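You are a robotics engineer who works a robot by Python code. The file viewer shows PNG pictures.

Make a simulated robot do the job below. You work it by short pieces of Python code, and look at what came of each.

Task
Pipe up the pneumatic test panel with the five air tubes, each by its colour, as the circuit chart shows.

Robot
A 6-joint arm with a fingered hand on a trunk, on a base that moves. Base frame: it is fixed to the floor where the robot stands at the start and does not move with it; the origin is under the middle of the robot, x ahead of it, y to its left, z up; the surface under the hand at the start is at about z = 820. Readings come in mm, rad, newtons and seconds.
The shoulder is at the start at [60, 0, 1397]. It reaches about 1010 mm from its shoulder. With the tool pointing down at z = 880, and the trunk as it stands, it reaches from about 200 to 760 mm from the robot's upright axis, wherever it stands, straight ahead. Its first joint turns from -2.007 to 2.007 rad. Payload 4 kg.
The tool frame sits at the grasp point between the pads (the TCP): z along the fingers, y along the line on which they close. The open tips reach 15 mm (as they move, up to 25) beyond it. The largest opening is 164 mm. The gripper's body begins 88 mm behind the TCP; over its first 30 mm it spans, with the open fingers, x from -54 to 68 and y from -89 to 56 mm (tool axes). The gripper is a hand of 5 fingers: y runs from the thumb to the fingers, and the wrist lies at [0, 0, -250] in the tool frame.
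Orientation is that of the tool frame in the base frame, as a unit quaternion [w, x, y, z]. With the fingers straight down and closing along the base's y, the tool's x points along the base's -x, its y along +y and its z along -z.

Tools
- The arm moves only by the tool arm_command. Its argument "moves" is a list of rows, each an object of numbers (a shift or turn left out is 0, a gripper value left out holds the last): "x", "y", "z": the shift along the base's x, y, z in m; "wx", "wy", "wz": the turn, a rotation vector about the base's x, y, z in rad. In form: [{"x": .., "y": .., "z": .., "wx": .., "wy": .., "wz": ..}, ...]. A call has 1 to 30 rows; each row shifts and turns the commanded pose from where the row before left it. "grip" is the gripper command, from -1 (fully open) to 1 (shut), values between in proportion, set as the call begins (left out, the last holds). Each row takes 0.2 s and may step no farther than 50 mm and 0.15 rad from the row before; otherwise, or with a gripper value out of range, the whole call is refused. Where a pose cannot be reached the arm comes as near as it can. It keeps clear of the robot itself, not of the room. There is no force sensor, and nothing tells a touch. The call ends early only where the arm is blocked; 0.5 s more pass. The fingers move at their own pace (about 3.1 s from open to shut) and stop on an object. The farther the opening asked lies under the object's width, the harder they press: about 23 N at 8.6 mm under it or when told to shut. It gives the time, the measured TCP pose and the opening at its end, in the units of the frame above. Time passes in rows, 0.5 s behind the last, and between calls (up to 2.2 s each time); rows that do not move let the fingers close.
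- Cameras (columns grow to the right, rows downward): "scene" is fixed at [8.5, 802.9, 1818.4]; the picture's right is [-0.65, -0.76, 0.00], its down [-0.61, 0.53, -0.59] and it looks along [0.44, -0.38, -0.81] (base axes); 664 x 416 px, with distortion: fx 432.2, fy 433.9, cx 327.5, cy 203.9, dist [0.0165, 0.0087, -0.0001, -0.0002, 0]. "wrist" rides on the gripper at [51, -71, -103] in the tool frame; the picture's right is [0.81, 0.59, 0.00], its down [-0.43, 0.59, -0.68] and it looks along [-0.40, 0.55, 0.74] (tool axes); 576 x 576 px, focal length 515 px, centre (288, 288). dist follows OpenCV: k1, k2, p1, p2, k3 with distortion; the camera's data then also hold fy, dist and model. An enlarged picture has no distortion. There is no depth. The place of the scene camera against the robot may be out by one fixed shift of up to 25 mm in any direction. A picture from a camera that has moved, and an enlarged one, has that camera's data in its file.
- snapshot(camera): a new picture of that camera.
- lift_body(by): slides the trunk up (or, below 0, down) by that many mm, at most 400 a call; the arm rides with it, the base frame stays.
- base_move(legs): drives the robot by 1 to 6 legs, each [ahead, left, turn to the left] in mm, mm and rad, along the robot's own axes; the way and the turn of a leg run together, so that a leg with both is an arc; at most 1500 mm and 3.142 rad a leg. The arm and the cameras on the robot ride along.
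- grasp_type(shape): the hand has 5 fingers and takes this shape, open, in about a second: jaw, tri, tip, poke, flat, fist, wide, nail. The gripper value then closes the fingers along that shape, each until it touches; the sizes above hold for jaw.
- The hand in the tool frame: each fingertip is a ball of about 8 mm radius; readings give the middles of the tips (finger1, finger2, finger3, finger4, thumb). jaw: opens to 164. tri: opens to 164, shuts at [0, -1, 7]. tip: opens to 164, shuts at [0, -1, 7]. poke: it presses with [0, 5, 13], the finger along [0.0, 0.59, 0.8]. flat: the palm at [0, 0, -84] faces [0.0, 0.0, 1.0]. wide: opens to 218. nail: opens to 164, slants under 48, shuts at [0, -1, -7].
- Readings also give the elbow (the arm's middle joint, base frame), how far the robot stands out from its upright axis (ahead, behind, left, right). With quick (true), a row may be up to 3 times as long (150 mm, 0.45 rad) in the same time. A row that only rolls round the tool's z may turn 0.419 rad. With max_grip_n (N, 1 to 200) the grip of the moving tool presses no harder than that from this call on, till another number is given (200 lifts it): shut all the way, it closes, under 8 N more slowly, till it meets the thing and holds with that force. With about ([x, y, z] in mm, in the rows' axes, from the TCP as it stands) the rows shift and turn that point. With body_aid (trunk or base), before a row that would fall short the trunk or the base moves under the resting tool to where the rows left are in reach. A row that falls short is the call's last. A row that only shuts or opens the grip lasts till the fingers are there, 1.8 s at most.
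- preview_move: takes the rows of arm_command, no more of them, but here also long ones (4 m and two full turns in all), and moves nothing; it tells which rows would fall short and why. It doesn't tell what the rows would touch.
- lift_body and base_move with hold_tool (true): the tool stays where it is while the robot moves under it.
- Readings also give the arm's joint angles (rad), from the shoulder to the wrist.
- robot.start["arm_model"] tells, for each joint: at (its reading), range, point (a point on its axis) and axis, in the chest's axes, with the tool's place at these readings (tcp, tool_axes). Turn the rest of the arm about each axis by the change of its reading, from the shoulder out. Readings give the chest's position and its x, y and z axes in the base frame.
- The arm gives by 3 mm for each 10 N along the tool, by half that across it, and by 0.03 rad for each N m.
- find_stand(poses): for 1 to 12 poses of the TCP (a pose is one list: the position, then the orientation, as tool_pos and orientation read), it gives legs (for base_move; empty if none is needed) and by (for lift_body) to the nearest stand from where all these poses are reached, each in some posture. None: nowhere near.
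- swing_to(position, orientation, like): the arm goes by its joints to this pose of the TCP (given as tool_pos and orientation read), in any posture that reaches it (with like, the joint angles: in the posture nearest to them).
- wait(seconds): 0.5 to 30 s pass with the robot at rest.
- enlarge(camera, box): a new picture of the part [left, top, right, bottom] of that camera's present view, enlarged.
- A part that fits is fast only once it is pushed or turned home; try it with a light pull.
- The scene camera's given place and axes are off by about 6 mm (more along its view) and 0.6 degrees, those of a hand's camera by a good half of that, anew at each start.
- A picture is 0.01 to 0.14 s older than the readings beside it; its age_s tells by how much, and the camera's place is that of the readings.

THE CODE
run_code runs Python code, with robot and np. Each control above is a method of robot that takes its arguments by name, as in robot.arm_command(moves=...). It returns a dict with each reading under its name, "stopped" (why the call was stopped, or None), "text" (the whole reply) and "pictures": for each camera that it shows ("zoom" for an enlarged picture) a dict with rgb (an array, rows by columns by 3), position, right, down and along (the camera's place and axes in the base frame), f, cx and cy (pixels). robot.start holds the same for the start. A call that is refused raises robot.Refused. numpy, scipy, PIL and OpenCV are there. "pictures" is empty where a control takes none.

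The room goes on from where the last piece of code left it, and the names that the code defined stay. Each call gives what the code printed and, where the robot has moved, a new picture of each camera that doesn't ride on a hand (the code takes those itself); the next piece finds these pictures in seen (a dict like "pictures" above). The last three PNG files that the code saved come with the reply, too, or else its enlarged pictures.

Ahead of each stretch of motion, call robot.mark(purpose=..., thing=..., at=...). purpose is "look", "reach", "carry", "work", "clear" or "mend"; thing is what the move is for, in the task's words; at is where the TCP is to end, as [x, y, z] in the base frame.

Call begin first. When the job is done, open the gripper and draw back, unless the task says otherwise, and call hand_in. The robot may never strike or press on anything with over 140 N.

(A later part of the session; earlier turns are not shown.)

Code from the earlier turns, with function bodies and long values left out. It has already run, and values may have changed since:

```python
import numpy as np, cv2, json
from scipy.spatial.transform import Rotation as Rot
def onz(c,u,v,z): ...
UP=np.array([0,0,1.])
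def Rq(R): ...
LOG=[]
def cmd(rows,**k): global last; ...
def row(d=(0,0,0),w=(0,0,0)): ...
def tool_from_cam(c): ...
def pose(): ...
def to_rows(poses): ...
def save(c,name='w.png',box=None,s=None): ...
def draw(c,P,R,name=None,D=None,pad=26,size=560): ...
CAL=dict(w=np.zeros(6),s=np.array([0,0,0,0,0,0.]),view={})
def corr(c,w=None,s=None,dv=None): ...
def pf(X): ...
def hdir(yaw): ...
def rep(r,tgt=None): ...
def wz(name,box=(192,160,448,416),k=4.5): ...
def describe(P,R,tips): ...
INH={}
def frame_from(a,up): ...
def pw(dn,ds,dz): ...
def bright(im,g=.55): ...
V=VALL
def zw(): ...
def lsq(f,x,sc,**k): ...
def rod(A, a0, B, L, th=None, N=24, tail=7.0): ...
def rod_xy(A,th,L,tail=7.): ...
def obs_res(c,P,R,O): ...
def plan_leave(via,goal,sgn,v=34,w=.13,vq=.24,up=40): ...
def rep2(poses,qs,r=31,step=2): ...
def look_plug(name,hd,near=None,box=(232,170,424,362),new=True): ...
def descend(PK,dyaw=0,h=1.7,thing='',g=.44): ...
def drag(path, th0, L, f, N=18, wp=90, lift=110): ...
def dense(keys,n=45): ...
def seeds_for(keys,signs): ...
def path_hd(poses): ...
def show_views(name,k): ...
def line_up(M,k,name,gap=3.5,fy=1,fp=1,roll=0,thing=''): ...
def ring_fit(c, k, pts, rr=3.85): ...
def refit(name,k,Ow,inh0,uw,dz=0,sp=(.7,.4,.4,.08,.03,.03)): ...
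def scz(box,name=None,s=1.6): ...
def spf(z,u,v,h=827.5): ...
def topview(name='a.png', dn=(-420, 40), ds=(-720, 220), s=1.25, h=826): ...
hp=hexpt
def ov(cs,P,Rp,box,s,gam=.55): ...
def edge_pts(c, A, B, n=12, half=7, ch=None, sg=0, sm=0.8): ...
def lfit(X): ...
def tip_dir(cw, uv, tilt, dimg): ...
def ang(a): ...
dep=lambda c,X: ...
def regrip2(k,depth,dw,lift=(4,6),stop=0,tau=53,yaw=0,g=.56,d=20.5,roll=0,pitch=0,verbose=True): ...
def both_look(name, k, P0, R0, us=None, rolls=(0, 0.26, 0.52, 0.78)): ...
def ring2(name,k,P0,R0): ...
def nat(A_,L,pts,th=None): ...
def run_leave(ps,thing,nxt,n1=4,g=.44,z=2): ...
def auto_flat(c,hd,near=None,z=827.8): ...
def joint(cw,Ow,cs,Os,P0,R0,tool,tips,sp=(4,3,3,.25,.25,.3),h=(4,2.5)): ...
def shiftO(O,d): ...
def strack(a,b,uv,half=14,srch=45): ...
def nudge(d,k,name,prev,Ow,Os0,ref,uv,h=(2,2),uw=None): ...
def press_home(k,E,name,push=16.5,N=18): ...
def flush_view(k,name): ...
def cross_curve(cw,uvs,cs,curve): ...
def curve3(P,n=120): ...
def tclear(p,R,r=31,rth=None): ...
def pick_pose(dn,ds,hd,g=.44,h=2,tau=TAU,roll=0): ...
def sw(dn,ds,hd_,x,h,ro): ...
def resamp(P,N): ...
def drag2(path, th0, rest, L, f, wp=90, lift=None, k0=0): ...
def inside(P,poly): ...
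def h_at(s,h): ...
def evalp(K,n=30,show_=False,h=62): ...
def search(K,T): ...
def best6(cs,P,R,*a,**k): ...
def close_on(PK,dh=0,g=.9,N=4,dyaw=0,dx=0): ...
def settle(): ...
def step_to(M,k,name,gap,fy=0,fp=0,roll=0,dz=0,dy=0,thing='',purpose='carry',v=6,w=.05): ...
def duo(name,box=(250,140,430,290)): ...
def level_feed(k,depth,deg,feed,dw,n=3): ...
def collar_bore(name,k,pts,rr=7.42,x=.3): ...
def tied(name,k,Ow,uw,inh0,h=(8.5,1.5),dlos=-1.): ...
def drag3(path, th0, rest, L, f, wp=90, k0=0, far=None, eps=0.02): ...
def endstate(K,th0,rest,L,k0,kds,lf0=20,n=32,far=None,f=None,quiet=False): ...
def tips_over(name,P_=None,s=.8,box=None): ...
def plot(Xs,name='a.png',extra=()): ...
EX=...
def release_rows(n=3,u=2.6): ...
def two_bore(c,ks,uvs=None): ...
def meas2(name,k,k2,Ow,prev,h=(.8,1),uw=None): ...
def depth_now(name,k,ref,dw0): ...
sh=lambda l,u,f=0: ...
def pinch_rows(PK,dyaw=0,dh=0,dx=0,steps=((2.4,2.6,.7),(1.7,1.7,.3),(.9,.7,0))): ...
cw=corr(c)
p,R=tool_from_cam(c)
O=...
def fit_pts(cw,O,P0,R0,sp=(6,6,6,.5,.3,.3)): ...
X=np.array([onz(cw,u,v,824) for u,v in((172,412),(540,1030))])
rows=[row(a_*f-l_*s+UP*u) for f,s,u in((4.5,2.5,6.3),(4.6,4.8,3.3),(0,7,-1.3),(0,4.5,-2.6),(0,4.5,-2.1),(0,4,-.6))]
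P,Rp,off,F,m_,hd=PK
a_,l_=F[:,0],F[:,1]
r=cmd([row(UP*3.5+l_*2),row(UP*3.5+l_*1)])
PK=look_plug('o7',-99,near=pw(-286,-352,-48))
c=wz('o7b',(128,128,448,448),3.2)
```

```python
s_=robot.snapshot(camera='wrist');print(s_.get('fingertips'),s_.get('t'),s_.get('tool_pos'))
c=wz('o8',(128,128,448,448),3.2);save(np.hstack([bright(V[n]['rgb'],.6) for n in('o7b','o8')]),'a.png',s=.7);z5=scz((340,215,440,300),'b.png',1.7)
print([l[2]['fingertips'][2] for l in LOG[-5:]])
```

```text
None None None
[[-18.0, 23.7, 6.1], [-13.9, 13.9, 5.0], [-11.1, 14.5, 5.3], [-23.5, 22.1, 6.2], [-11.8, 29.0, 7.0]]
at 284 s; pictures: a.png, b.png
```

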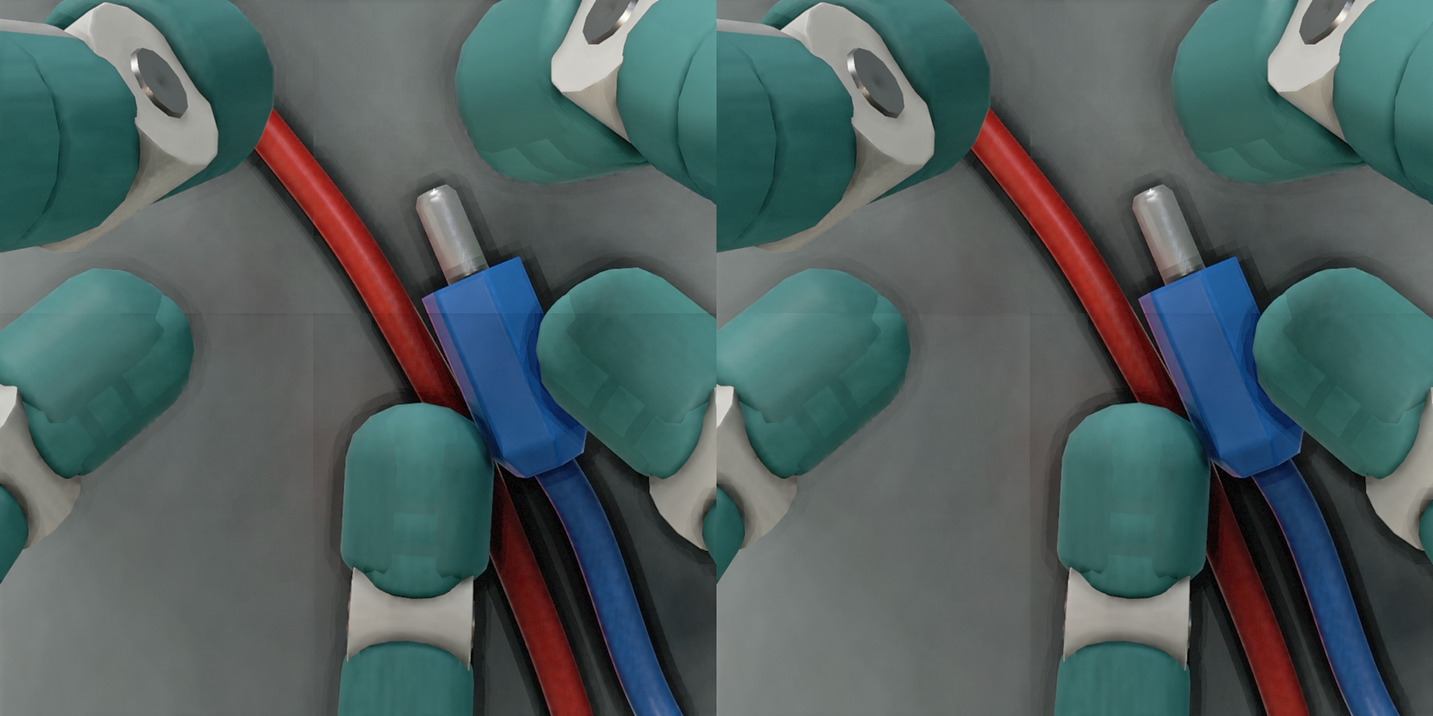

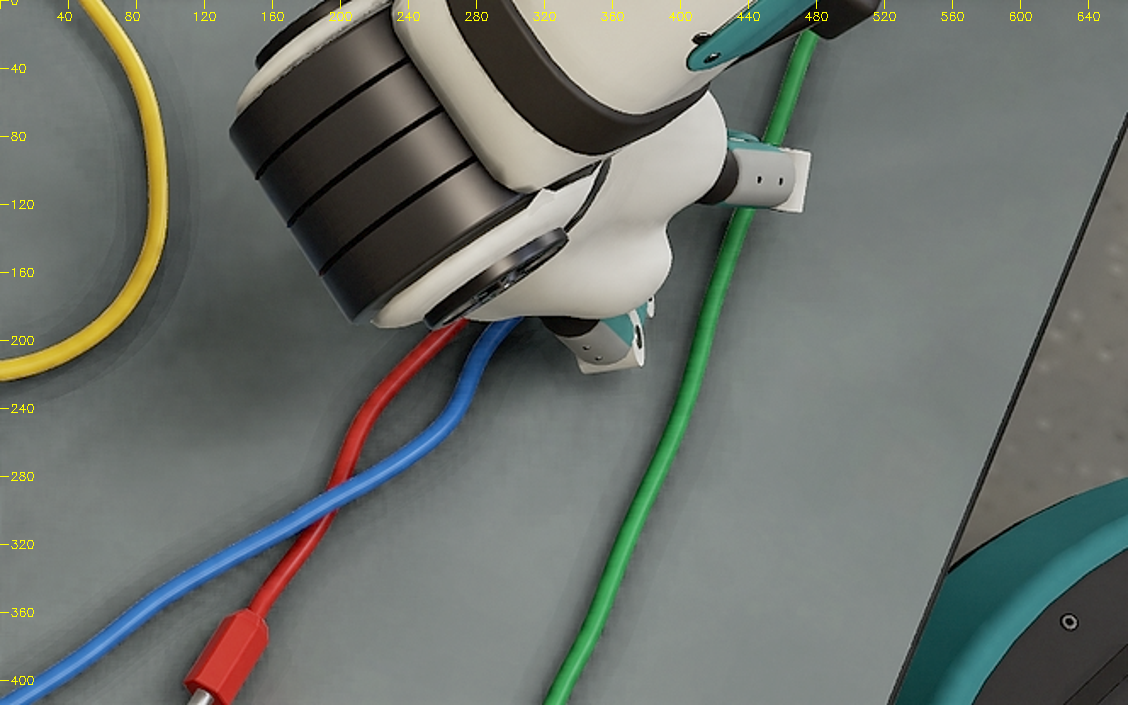

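```python
r=cmd([row(UP*4),row(UP*4)]);rep(r);settle();print(zw())
PK=look_plug('o9',-100,near=pw(-286,-352,-48));c=wz('o9b',(128,128,448,448),3.2);save(tips_over('o9b'),'b.png',s=.9)
```

```text
t 285.1 stop None tcp [434.31 128.71 862.8 ] cam-tcp [434.76 127.87 862.79] w 45.3 q [-1.066, 0.55, 0.0, 1.894, 2.674, -1.23, 2.642]
 tips [19.0, 25.0, 6.2] [-19.0, 24.7, 6.2] [0.2, -30.4, 7.3]
[862.9 842.7 842.9 863.5 875.4]
score 40 pinch place pf [-288.9 -344.   -46. ] heading,pitch,roll [-99.8   7.7   1.9]
 tips rel. to pinch place (fwd,left,up) [[1.8, -13.5, 12.3], [-0.6, 24.4, 12.5]] hand yaw off 4.0
at 285 s; pictures: scene, a.png, b.png
```

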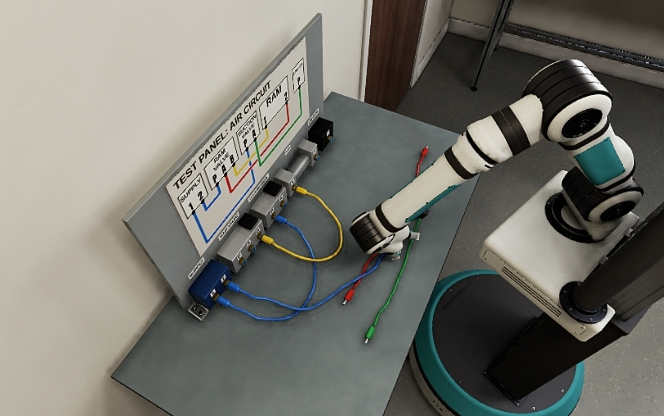

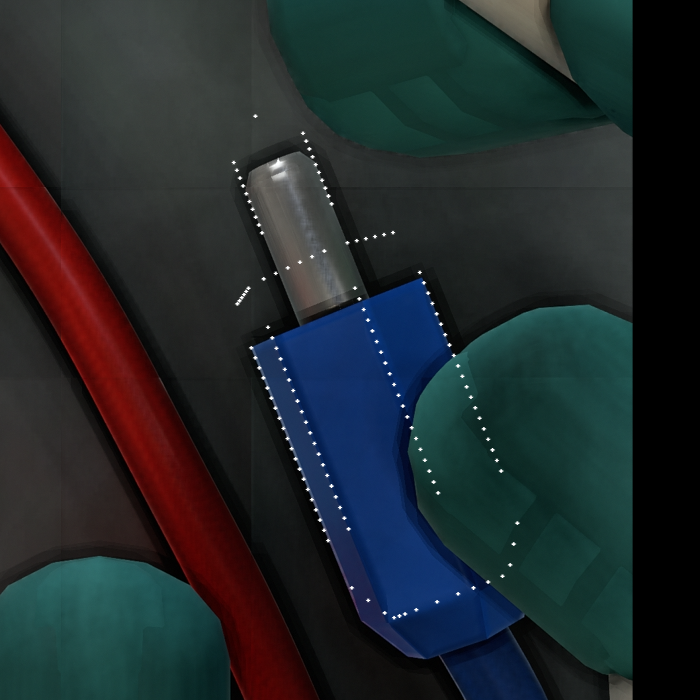

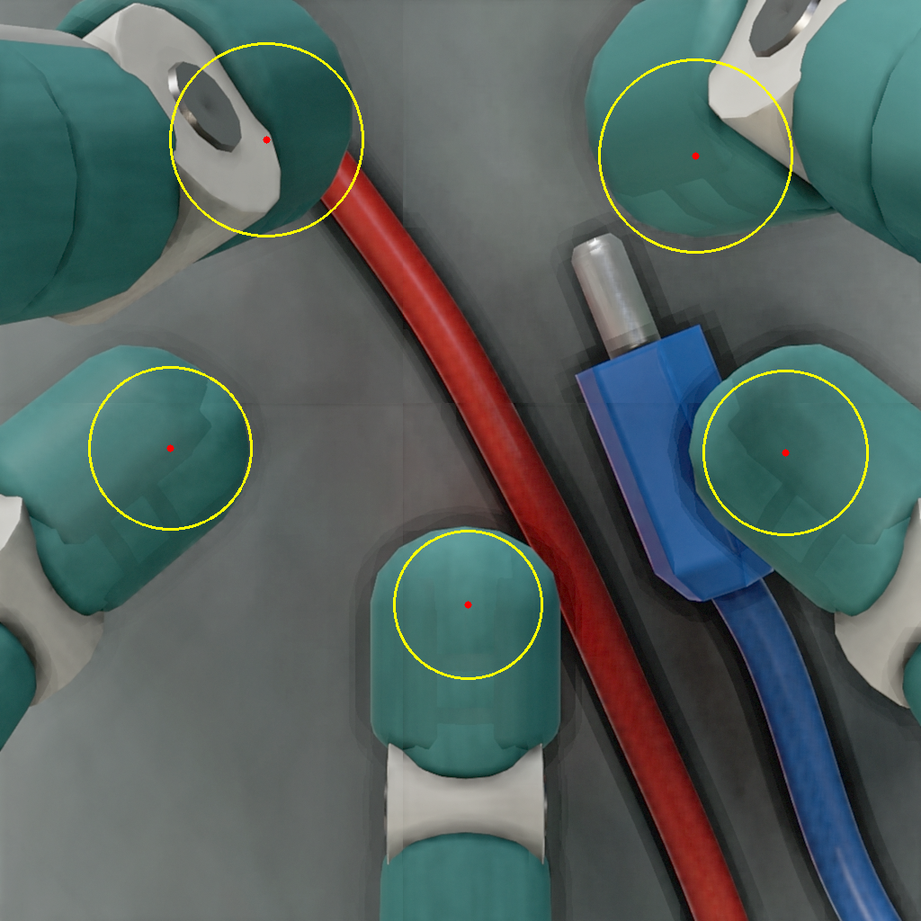

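```python
c=V['o9'];cw=corr(c);best=None
for dx in(-5,-3,0):
    o=best6([cw],(PK[0]+PK[1][:,0]*dx)*[1,1,0]+[0,0,827.6],frame_from(hdir(CAL['yaw']+np.radians(-100.5)),UP),n=8,sp=(1.5,1.5,.5,.05,.01,.03))
    if best is None or o[0]>best[0]: best=o
P,Rp=best[1:3];m=P-Rp[:,0]*21;F=frame_from(Rp[:,0]*[1,1,0],UP);e=Rot.from_matrix(Rp).as_euler('ZYX',degrees=True);e[0]-=np.degrees(CAL['yaw']);print(best[0],pf(m).round(1),e.round(1));save(draw(cw,P,Rp,size=600,pad=28),'a.png')
p,R=tool_from_cam(c);T=c['tips']@R.T+p;print('tips',((T[1:3]-m)@F).round(1))
cb=corr(V['o9b']);RT=np.array([onz(cb,u/.9,v/.9,824) for u,v in((338,178),(430,305),(510,450),(590,600),(660,760),(718,910))]);print('red',((RT-m)@F).round(1).tolist())
cs=corr(z5);GT=np.array([onz(cs,u,v,824) for u,v in((470,35),(435,130),(415,200),(398,250),(360,345))]);print('green',pf(GT).round(0).tolist(),((GT-m)@F).round(1).tolist())
```

```text
67.08133862596935 [[-287.5 -340.3  -48.1]] [-102.1    0.2    2. ]
tips [[  6.3 -14.1  14.4]
 [  2.4  23.7  14.6]]
red [[53.3, 27.2, -4.3], [35.1, 22.4, -4.3], [15.7, 19.9, -4.3], [-4.2, 17.7, -4.3], [-24.9, 17.0, -4.3], [-44.1, 17.3, -4.3]]
green [[-326.0, -443.0, -52.0], [-331.0, -377.0, -52.0], [-337.0, -333.0, -52.0], [-340.0, -301.0, -52.0], [-343.0, -243.0, -52.0]] [[109.0, -16.2, -4.3], [45.4, -34.8, -4.3], [2.9, -50.2, -4.3], [-27.2, -59.7, -4.3], [-83.9, -74.7, -4.3]]
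at 285 s; pictures: a.png
```

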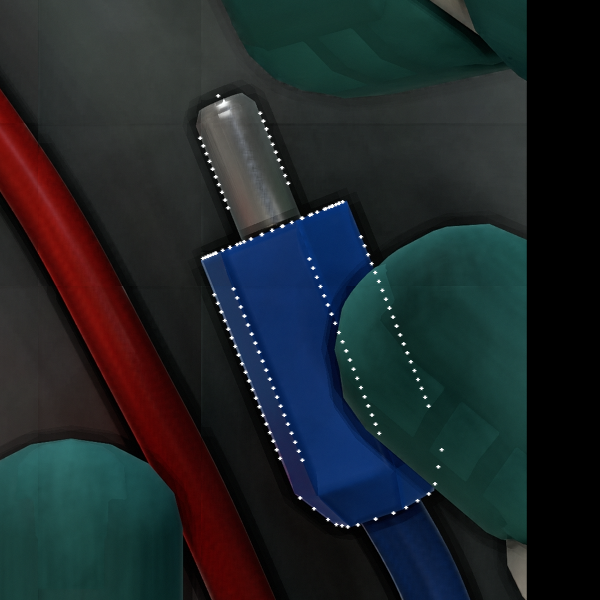

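```python
a_,l_=F[:,0],F[:,1];p,R=pose();t3=np.array([-18.3,24.5,6.2]);x0=p+R@t3
def lk(l,u,f,w):
    R2=Rot.from_rotvec(UP*np.radians(w)).as_matrix()@R;return x0+l_*(l-23.7)+UP*(u-14.6)+a_*f-R2@t3,R2
ps=[(p,R),lk(18,13.8,-1,-2),lk(12.5,11.8,-2,-5),lk(8,9,-2,-8),lk(4,6,-2,-10),lk(1,3.6,-2,-11),lk(.3,2.2,-2,-11)]
t=robot.preview_move(moves=to_rows(ps))['text'];print(t[:22])
if t.startswith('every'):
    robot.mark(purpose='mend',thing='second blue tube: make room beside its plug',at=ps[-1][0].tolist());r=cmd(to_rows(ps));rep(r,ps[-1]);settle();print(zw())
    PK=look_plug('o10',-108,near=pw(-303,-348,-48));c=wz('o10b',(128,128,448,448),3.2);save(tips_over('o10b'),'b.png',s=.9)
```

```text
every row is in reach

t 286.6 stop None tcp [407.19 138.44 849.5 ] cam-tcp [409.99 137.35 849.99] w 44.9 q [-1.072, 0.586, 0.0, 1.876, 2.78, -1.269, 2.768]
 tips [19.0, 25.0, 6.2] [-18.9, 24.6, 6.9] [0.2, -30.4, 7.3]
 err [-0.17 -1.71 -0.4 ] rot(mrad) [-5.72  2.62  3.4 ]
[850.2 829.8 829.5 850.8 862.8]
score 80 pinch place pf [-301.5 -337.6  -49. ] heading,pitch,roll [-108.     0.    -0.2]
 tips rel. to pinch place (fwd,left,up) [[1.1, -23.1, 2.4], [0.9, 14.8, 2.0]] hand yaw off 1.4
at 287 s; pictures: scene, a.png, b.png
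```

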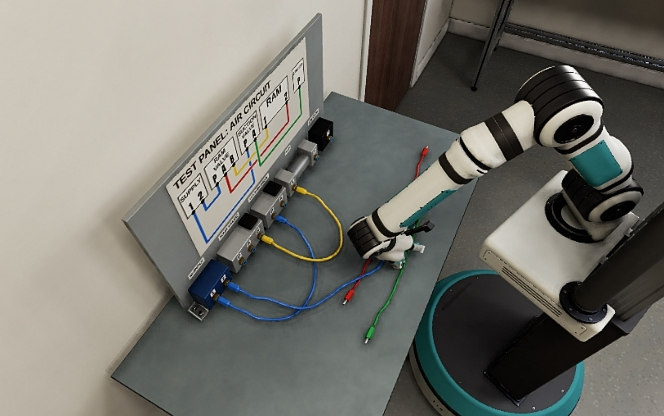

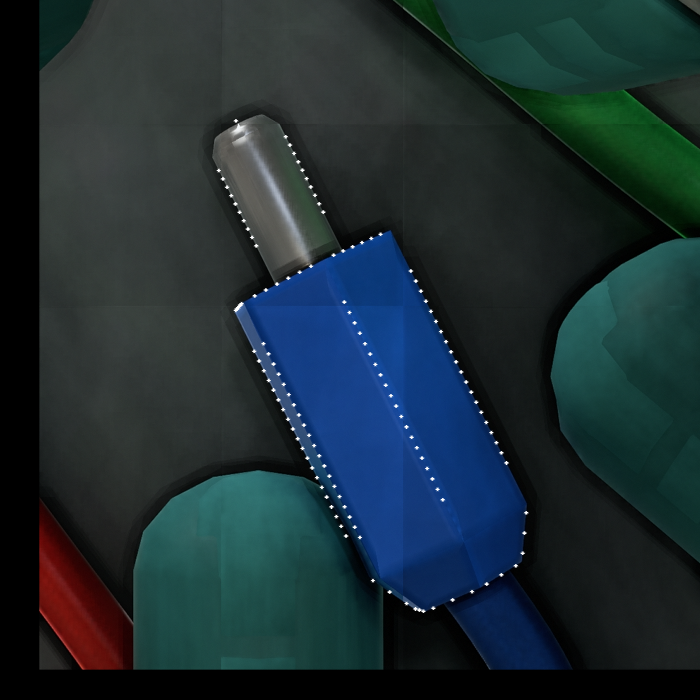

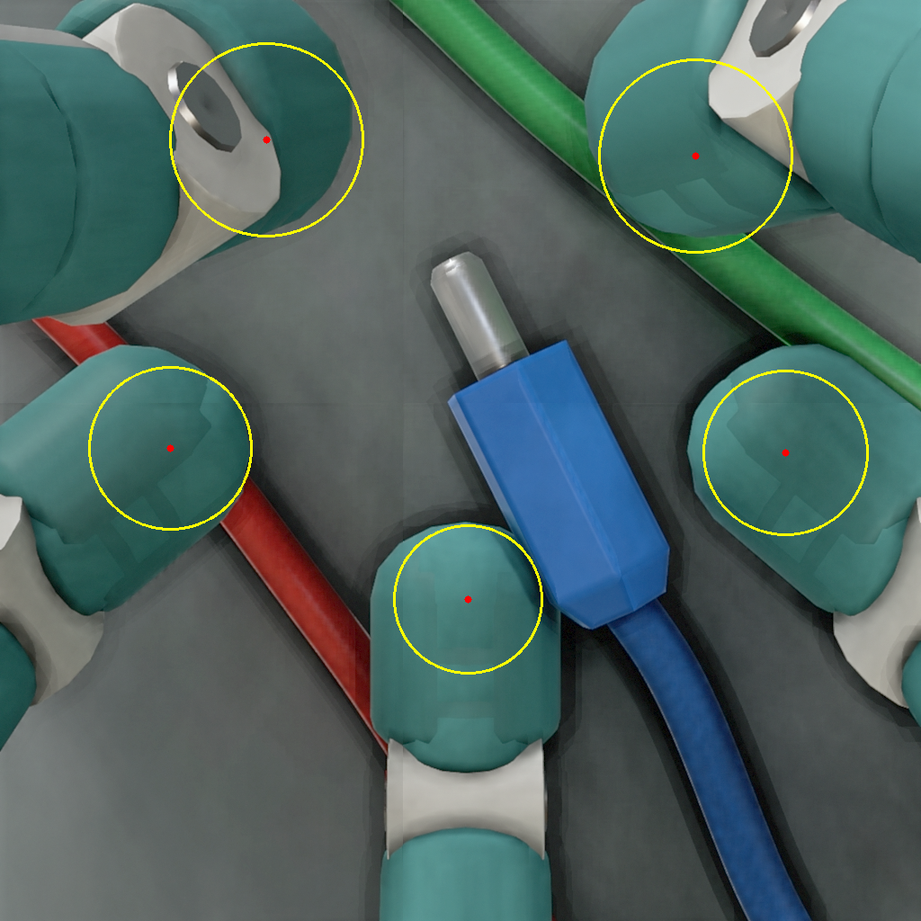

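```python
cb=corr(V['o10b']);RT2=np.array([onz(cb,u/.9,v/.9,824) for u,v in((78,335),(240,507),(300,590),(352,668))]);print(pf(RT2).round(1),pf(RT).round(1))
robot.mark(purpose='reach',thing='second blue tube: pinch its other plug',at=pose()[0].tolist())
r=close_on(PK,dh=.5,dyaw=0,dx=.5);settle();c=wz('o11',(208,150,416,358),5.54);save(np.hstack([bright(V[n]['rgb'],.6) for n in('m8','o11')]),'a.png',s=.6)
```

```text
[[-270.7 -399.3  -52.4]
 [-271.4 -370.2  -52.4]
 [-269.9 -358.2  -52.4]
 [-268.1 -347.4  -52.4]] [[-272.  -398.2  -52.4]
 [-272.9 -379.3  -52.4]
 [-271.3 -359.8  -52.4]
 [-269.3 -339.9  -52.4]
 [-265.6 -319.6  -52.4]
 [-261.3 -300.9  -52.4]]
t 288.1 stop None tcp [413.98 145.95 840.2 ] cam-tcp [415.36 145.9  840.62] w 13.8 q [-1.075, 0.627, 0.0, 1.838, 2.782, -1.267, 2.77]
 tips [12.9, 8.8, 5.4] [-12.4, 9.5, 6.9] [-0.2, -12.2, 5.0]
[[10.7, -4.4, 5.2], [12.9, 8.8, 5.4], [-12.4, 9.5, 6.9], [-10.6, -4.1, 3.7], [-0.2, -12.2, 5.0]] [839.2 831.  829.4 840.2 844.1]
at 288 s; pictures: scene, a.png
```

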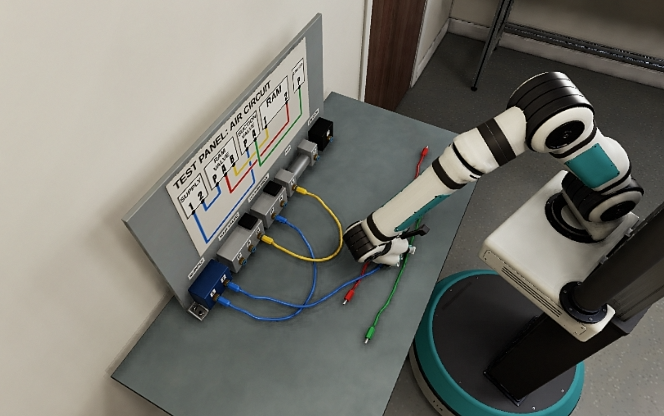

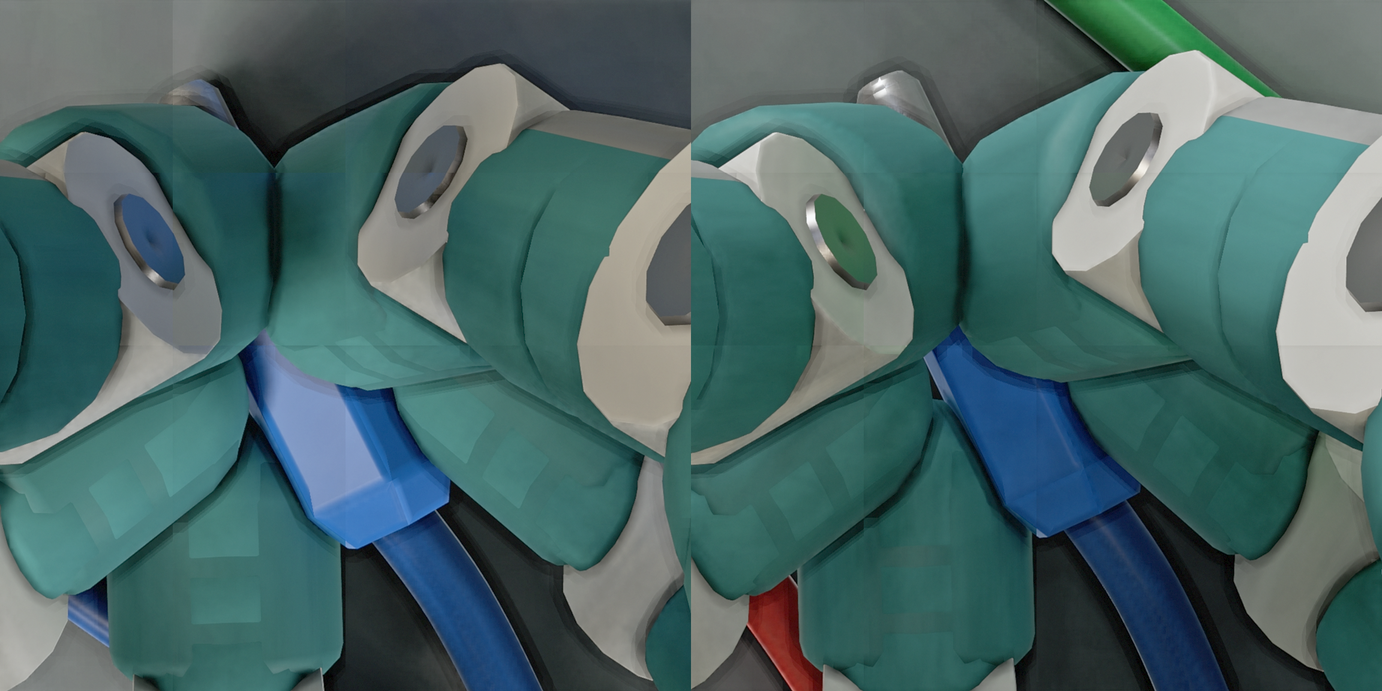

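```python
def seat_rows(name,rail,down=0,up=12):
    c=V[name];p,R=tool_from_cam(c);p=(p+c['read'][0])/2;mid=p+R@[0,9.5,6.5];u_=np.linalg.svd(rail-rail.mean(0))[2][0];a_=R@[0,-1,0];u_*=np.sign(u_@a_)
    tg=rail.mean(0)+u_*((mid-rail.mean(0))@u_);d=(tg-mid)*[1,1,0];w=np.arctan2(np.cross(a_,u_)[2],a_[:2]@u_[:2]);arm=(p-mid)*[1,1,0];print('from',pf(mid).round(1),'to',pf(tg).round(1),'turn',np.degrees(w).round(1));d=d+Rot.from_rotvec(UP*w).apply(arm)-arm
    return [row(UP*up*.5),row(UP*up*.42+d*.2,UP*w*.2),row(UP*up*.08+d*.4,UP*w*.4),row(d*.33,UP*w*.4),row(-UP*up*.3+d*.07),row(-UP*up*.3),row(-UP*(up*.22+down/2)),row(-UP*(up*.18+down/2))],p+d
rows,at=seat_rows('o11',np.vstack([RT2[1:],RT[2:4]]))
robot.mark(purpose='reach',thing='second blue tube: rest its plug on the red tube to seat the fingers lower',at=at.tolist())
r=cmd(rows);rep(r);print(r['fingertips'],zw());settle();c=wz('o12',(208,150,416,358),5.54);save(np.hstack([bright(V[n]['rgb'],.6) for n in('o11','o12')]),'a.png',s=.6)
```

```text
from [[-304.6 -340.3  -46.9]] to [[-268.9 -343.7  -52.4]] turn 11.2
t 289.9 stop None tcp [450.51 141.38 842.5 ] cam-tcp [450.78 141.85 843.97] w 12.1 q [-1.07, 0.632, 0.0, 1.817, 2.669, -1.227, 2.641]
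 tips [13.0, 7.9, 6.7] [-12.8, 7.7, 6.6] [0.7, -12.4, 6.5]
[[10.2, -3.6, 5.2], [13.0, 7.9, 6.7], [-12.8, 7.7, 6.6], [-10.1, -3.5, 5.3], [0.7, -12.4, 6.5]] [842.  833.9 834.1 841.9 846.3]
at 290 s; pictures: scene, a.png
```

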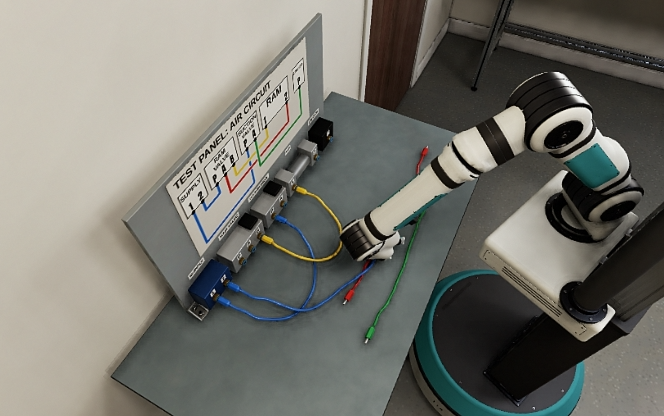

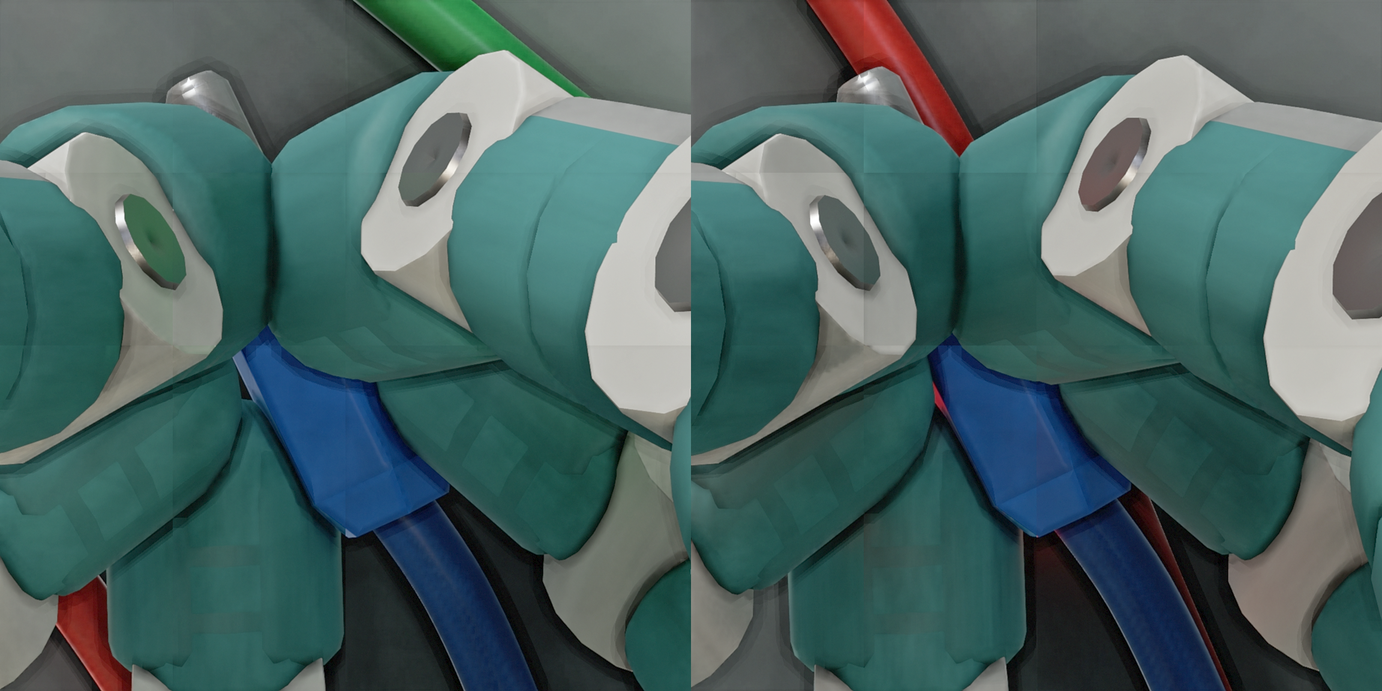

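```python
p,R=pose();a_=R@[0,-1,0.];a_[2]=0;a_/=np.linalg.norm(a_)
r=cmd([row(a_*2.6+UP*3.2),row(a_*2.4+UP*3.0)],grip=.68,max_grip_n=4);rep(r);print(r['fingertips'],zw());settle()
c=wz('o13',(208,140,416,348),5.54);save(tips_over('o13'),'a.png',s=.8)
```

```text
t 290.8 stop None tcp [451.02 136.76 845.1 ] cam-tcp [451.71 136.17 846.32] w 15.9 q [-1.061, 0.616, 0.0, 1.831, 2.665, -1.223, 2.634]
 tips [13.7, 9.0, 5.9] [-13.8, 9.7, 6.8] [-0.3, -13.5, 6.2]
[[11.9, -4.9, 4.8], [13.7, 9.0, 5.9], [-13.8, 9.7, 6.8], [-12.0, -4.9, 4.6], [-0.3, -13.5, 6.2]] [845.5 836.2 835.  845.6 849.6]
at 291 s; pictures: scene, a.png
```

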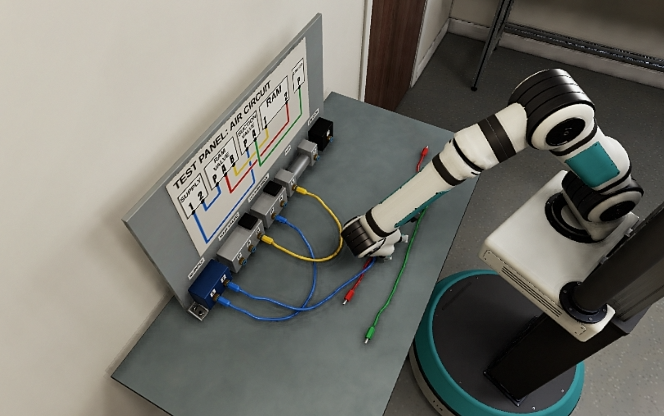

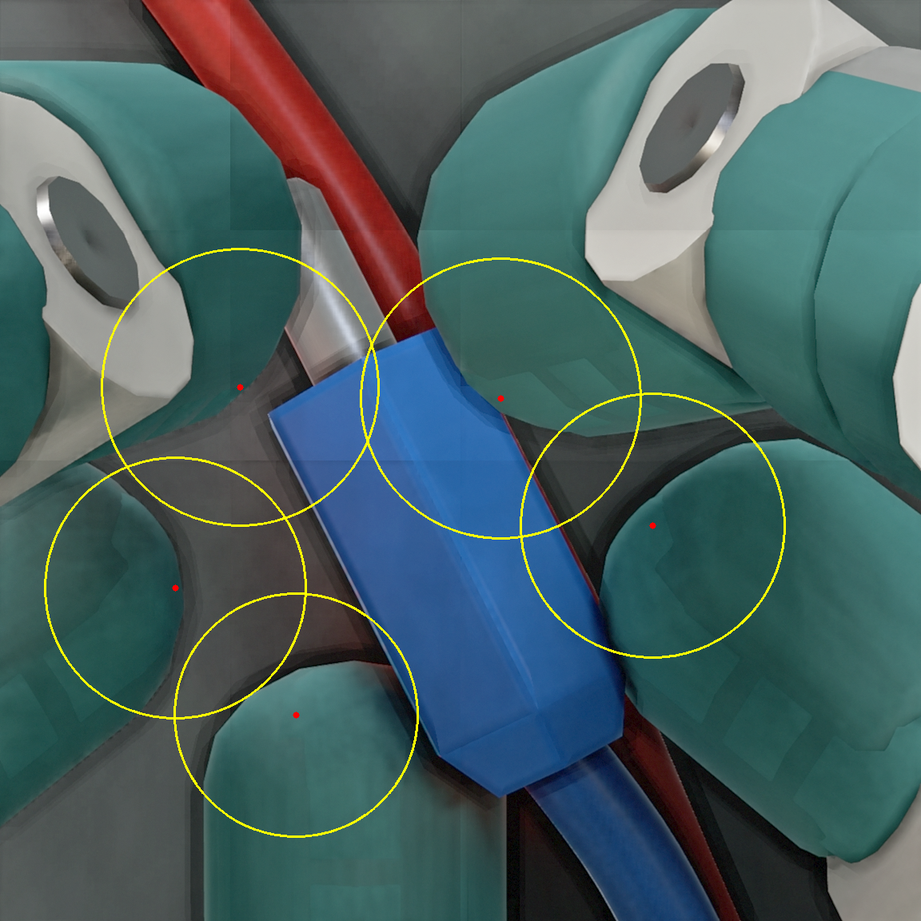

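```python
last=robot.wait(seconds=.5);print(last['fingertips'],zw());c=wz('o14',(208,140,416,348),5.54);cw=corr(c);p,R=tool_from_cam(c);best=None
for ro in(-.3,-.15,0,.15):
    o=best6([cw],p+R@[0,9.5,6.5]+a_*19,frame_from(a_,UP)@Rot.from_euler('x',ro).as_matrix(),n=8,sp=(2,1.5,1.5,.05,.04,.05))
    if best is None or o[0]>best[0]: best=o
P,Rp=best[1:3];e=Rot.from_matrix(Rp).as_euler('ZYX',degrees=True);e[0]-=np.degrees(CAL['yaw']);print(best[0],pf(P-Rp[:,0]*21).round(1),e.round(1));INH['o14']=(R.T@(P-p),R.T@Rp);describe(*INH['o14'],c['tips'])
F=frame_from(Rp[:,0]*[1,1,0],UP);print((((c['tips']@R.T+p)[1:3]-(P-Rp[:,0]*21))@F).round(1));save(draw(cw,P,Rp,size=700,pad=28),'a.png')
```

```text
[[19.1, -6.8, 6.8], [12.7, 17.9, 6.6], [-13.3, 17.3, 6.4], [-20.2, -5.6, 5.3], [-0.4, -21.1, 6.0]] [844.9 830.1 830.6 845.4 854.2]
73.90193804315933 [[-268.2 -346.5  -43.1]] [-96.4   0.4  -3.8]
front(level frame) [ 16.48  -0.59 -10.43] tip [29.8  -0.83 -8.25] yaw,pitch(down+),roll [-1.01 -9.29 -3.7 ]
   finger 1 in plug frame [-24.49 -12.29  -4.05]
   finger 2 in plug frame [-24.59  13.62  -1.77]
   finger 4 in plug frame [ 5.77 -0.33 21.14]
[[ -3.5 -12.5  -3.2]
 [ -3.6  13.5  -2.7]]
at 292 s; pictures: scene, a.png
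```

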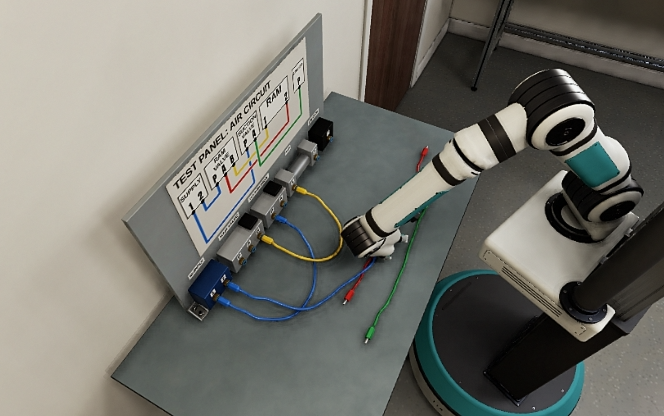

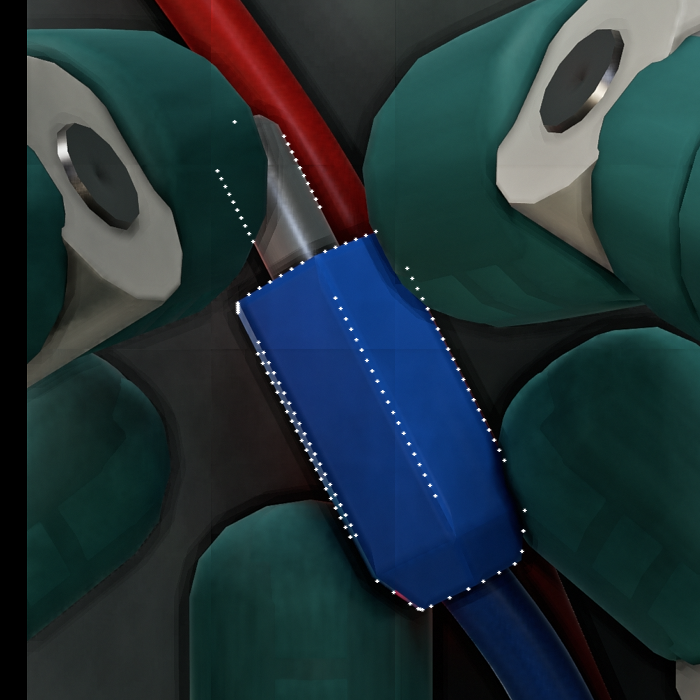

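```python
a_,l_=F[:,0],F[:,1]
r=cmd([row(UP*.8),row(UP*1.2+a_*.8),row(UP*1.2+a_*2.6-l_*.4),row(UP*.4+a_*2.1)],grip=.55,max_grip_n=4);rep(r);settle();print(r['fingertips'],zw())
def look_rail(name,P,Rp):
    c=wz(name,(208,140,416,348),5.54);cw=corr(c);p,R=tool_from_cam(c);best=None
    for ro in(-.3,-.15,0,.15):
        o=best6([cw],P,frame_from(Rp[:,0],UP)@Rot.from_euler('x',ro).as_matrix(),n=6,sp=(1.5,1.5,1,.05,.03,.05))
        if best is None or o[0]>best[0]: best=o
    P,Rp=best[1:3];e=Rot.from_matrix(Rp).as_euler('ZYX',degrees=True);e[0]-=np.degrees(CAL['yaw']);print(round(best[0]),pf(P-Rp[:,0]*21).round(1),e.round(1));INH[name]=(R.T@(P-p),R.T@Rp)
    F=frame_from(Rp[:,0]*[1,1,0],UP);print((((c['tips']@R.T+p)[1:3]-(P-Rp[:,0]*21))@F).round(1));save(draw(cw,P,Rp,size=700,pad=28),'a.png');return P,Rp,F
P,Rp,F=look_rail('o15',P,Rp)
```

```text
t 293.3 stop None tcp [450.31 132.3  849.5 ] cam-tcp [449.84 133.41 851.04] w 37.7 q [-1.056, 0.602, 0.0, 1.843, 2.662, -1.223, 2.63]
 tips [15.4, 21.8, 6.9] [-16.2, 22.4, 6.5] [0.5, -25.4, 6.3]
[[24.4, -7.5, 7.2], [15.4, 21.8, 6.9], [-16.2, 22.4, 6.5], [-25.0, -8.0, 6.2], [0.5, -25.4, 6.3]] [849.9 832.4 832.3 850.9 861.4]
58 [[-269.9 -345.7  -41.1]] [-95.4   2.   -0.7]
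[[ -3.1 -14.9  -2.9]
 [ -3.8  16.7  -3. ]]
at 293 s; pictures: scene, a.png
```

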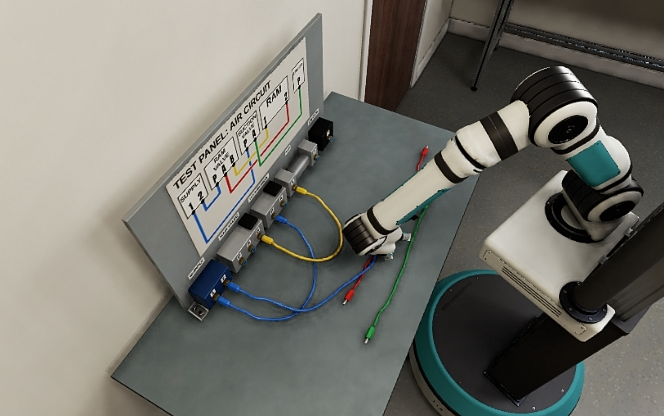

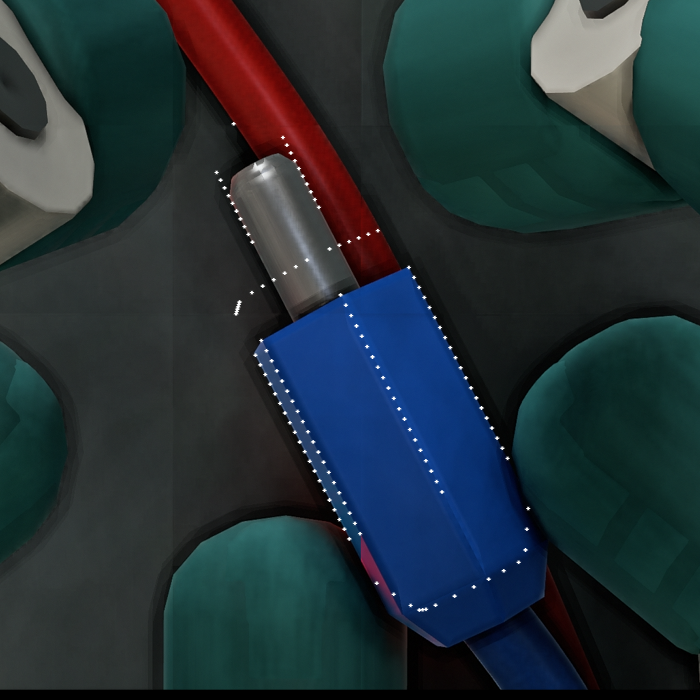

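```python
P,Rp,F=look_rail('o15',P-Rp[:,0]*3.4-UP*1.5,Rp);a_=F[:,0]
robot.mark(purpose='reach',thing='second blue tube: pinch its other plug at the middle',at=pose()[0].tolist())
r=cmd([row(-a_*1.5-UP*.8),row(-a_*1.5-UP*.5),row(-a_*1.0),row(-a_*.5)],grip=.9,max_grip_n=4);rep(r);settle();print(r['fingertips'],zw());c=wz('o16',(208,150,416,358),5.54);save(np.hstack([bright(V[n]['rgb'],.6) for n in('m8','o16')]),'b.png',s=.6)
```

```text
81 [[-269.3 -342.3  -41.9]] [-96.    0.2  -0.4]
[[  0.5 -15.2  -2.1]
 [ -0.6  16.4  -2.2]]
t 294.5 stop None tcp [450.07 135.2  848.4 ] cam-tcp [450.45 135.7  849.41] w 29.6 q [-1.061, 0.607, 0.0, 1.836, 2.665, -1.227, 2.632]
 tips [13.8, 14.7, 5.5] [-12.8, 14.3, 5.7] [0.2, -19.0, 4.1]
[[13.8, -3.9, 3.0], [13.8, 14.7, 5.5], [-12.8, 14.3, 5.7], [-16.6, -4.9, 4.1], [0.2, -19.0, 4.1]] [849.4 836.2 836.2 849.1 857.6]
at 298 s; pictures: scene, a.png, b.png
```

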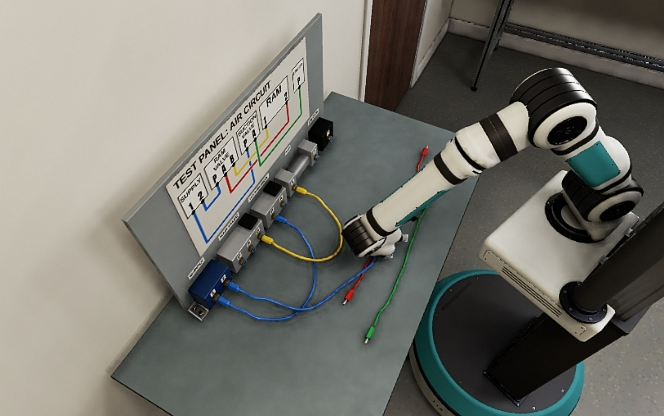

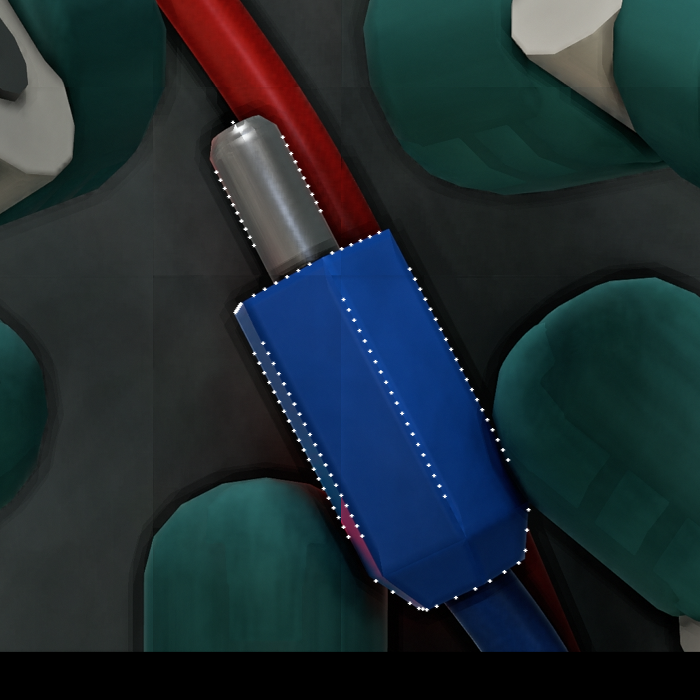

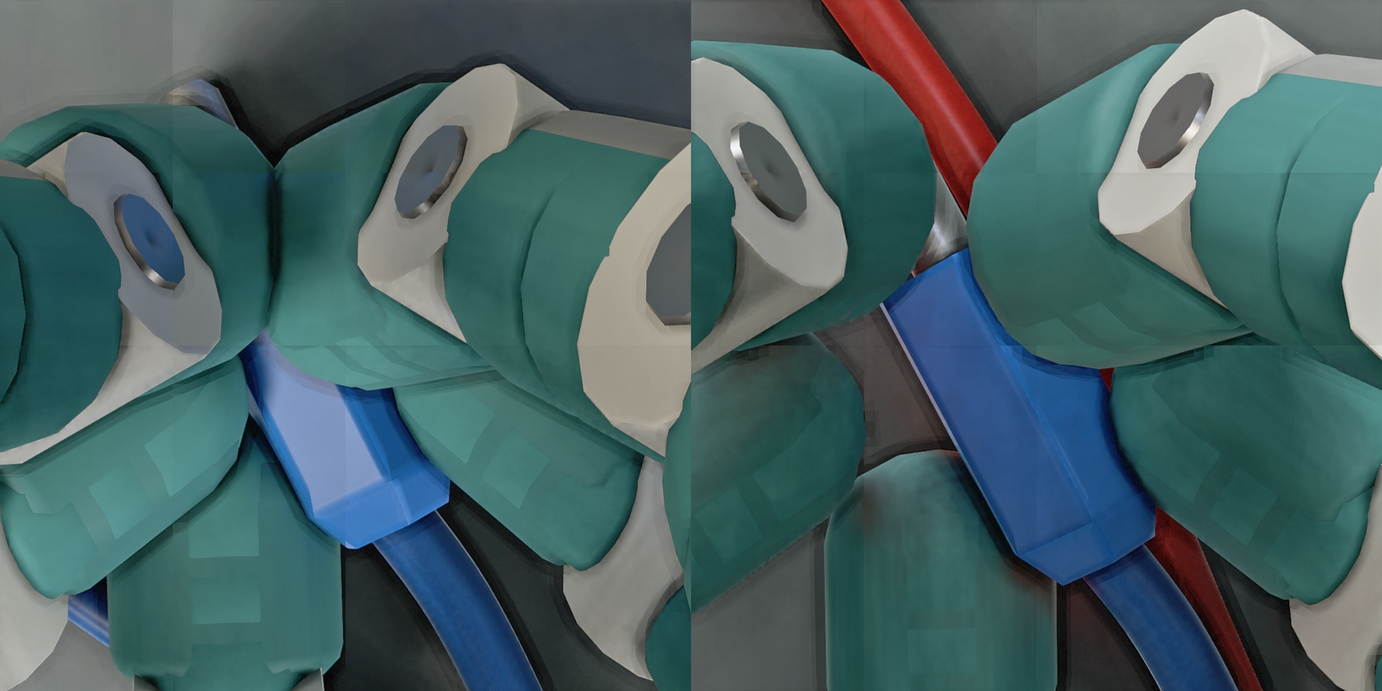

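```python
last=robot.wait(seconds=.5);print(last['t'],last['grip_width'],last['fingertips'],zw());c=wz('o17',(208,150,416,358),5.54);save(np.hstack([bright(V[n]['rgb'],.6) for n in('o16','o17')]),'b.png',s=.6)
```

```text
300.3 29.7 [[13.8, -3.9, 3.0], [14.1, 14.1, 4.8], [-12.8, 14.3, 5.7], [-16.6, -4.9, 4.1], [0.2, -19.0, 4.1]] [849.4 837.1 836.2 849.1 857.6]
at 303 s; pictures: scene, b.png
```

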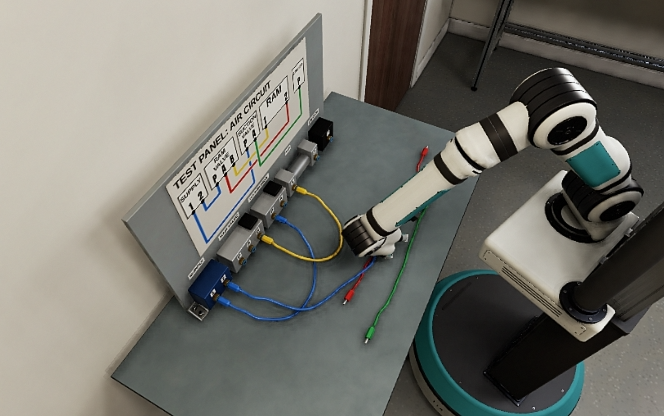

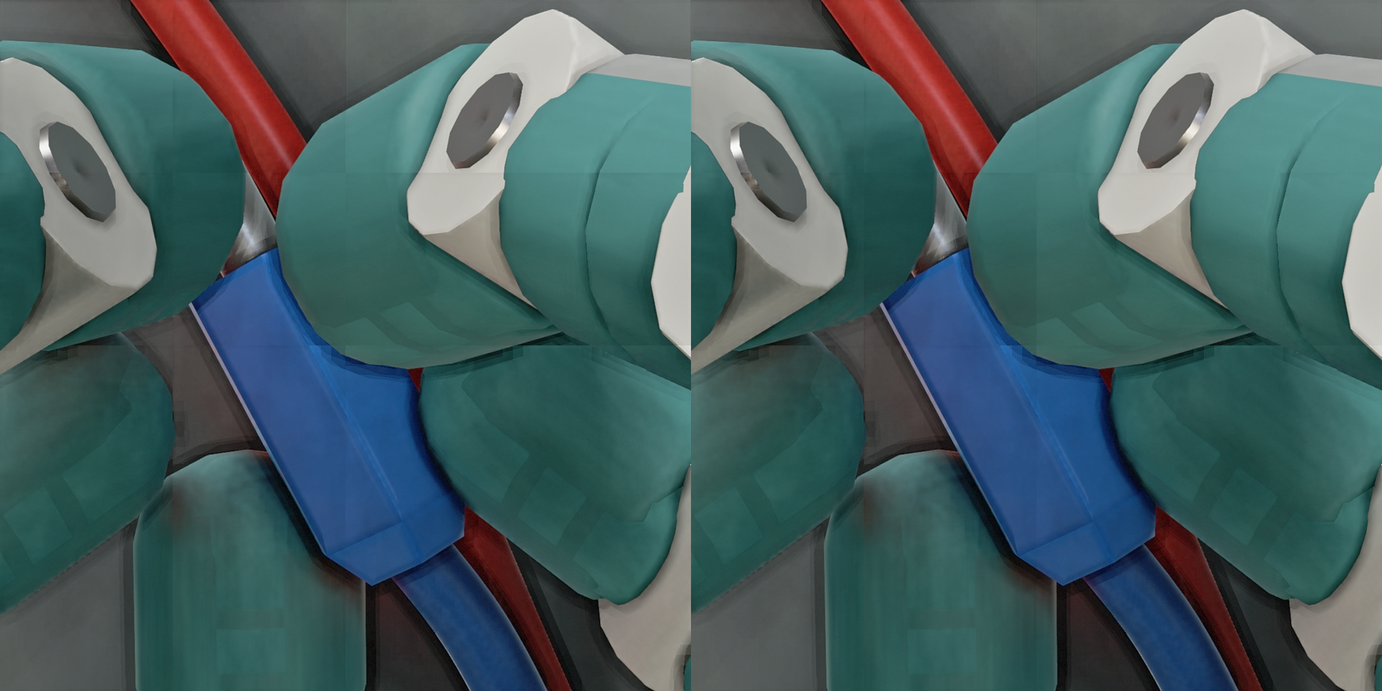

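```python
A_=np.array([-28,-40.]);cur=np.array([(-28,-40),(-85,-47),(-130,-66),(-175,-86),(-213,-134),(-243,-188),(-256,-212),(-262,-250),(-264,-290),(-268,-335)],float)
th0,Lq=resamp(cur,24);print(Lq);th0=np.r_[th0,th0[-1]]
for pts in([(-269,-342),(-240,-300),(-205,-250),(-165,-195),(-125,-150),(-85,-120),(-45,-105),(-27,-105)],[(-269,-342),(-215,-325),(-160,-290),(-110,-245),(-75,-195),(-55,-145),(-45,-105)]):
    th=th0.copy();Xs=[]
    for B in pts:
        th=rod(A_,np.pi,np.array(B,float),442,th);X=rod_xy(A_,th,442);Xs.append(np.vstack([A_,X]));print(B,'natural heading %.0f'%((np.degrees(th[-1])+180)%360-180),end='; ')
    print();plot(Xs,'a.png' if len(pts)==8 else 'b.png',extra=EX)
```

```text
431.1078954845999
(-269, -342) natural heading -88; (-240, -300) natural heading -67; (-205, -250) natural heading -46; (-165, -195) natural heading -23; (-125, -150) natural heading 0; (-85, -120) natural heading 25; (-45, -105) natural heading 45; (-27, -105) natural heading 49; 
(-269, -342) natural heading -88; (-215, -325) natural heading -65; (-160, -290) natural heading -41; (-110, -245) natural heading -17; (-75, -195) natural heading 5; (-55, -145) natural heading 27; (-45, -105) natural heading 45;
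at 303 s; pictures: a.png, b.png
```

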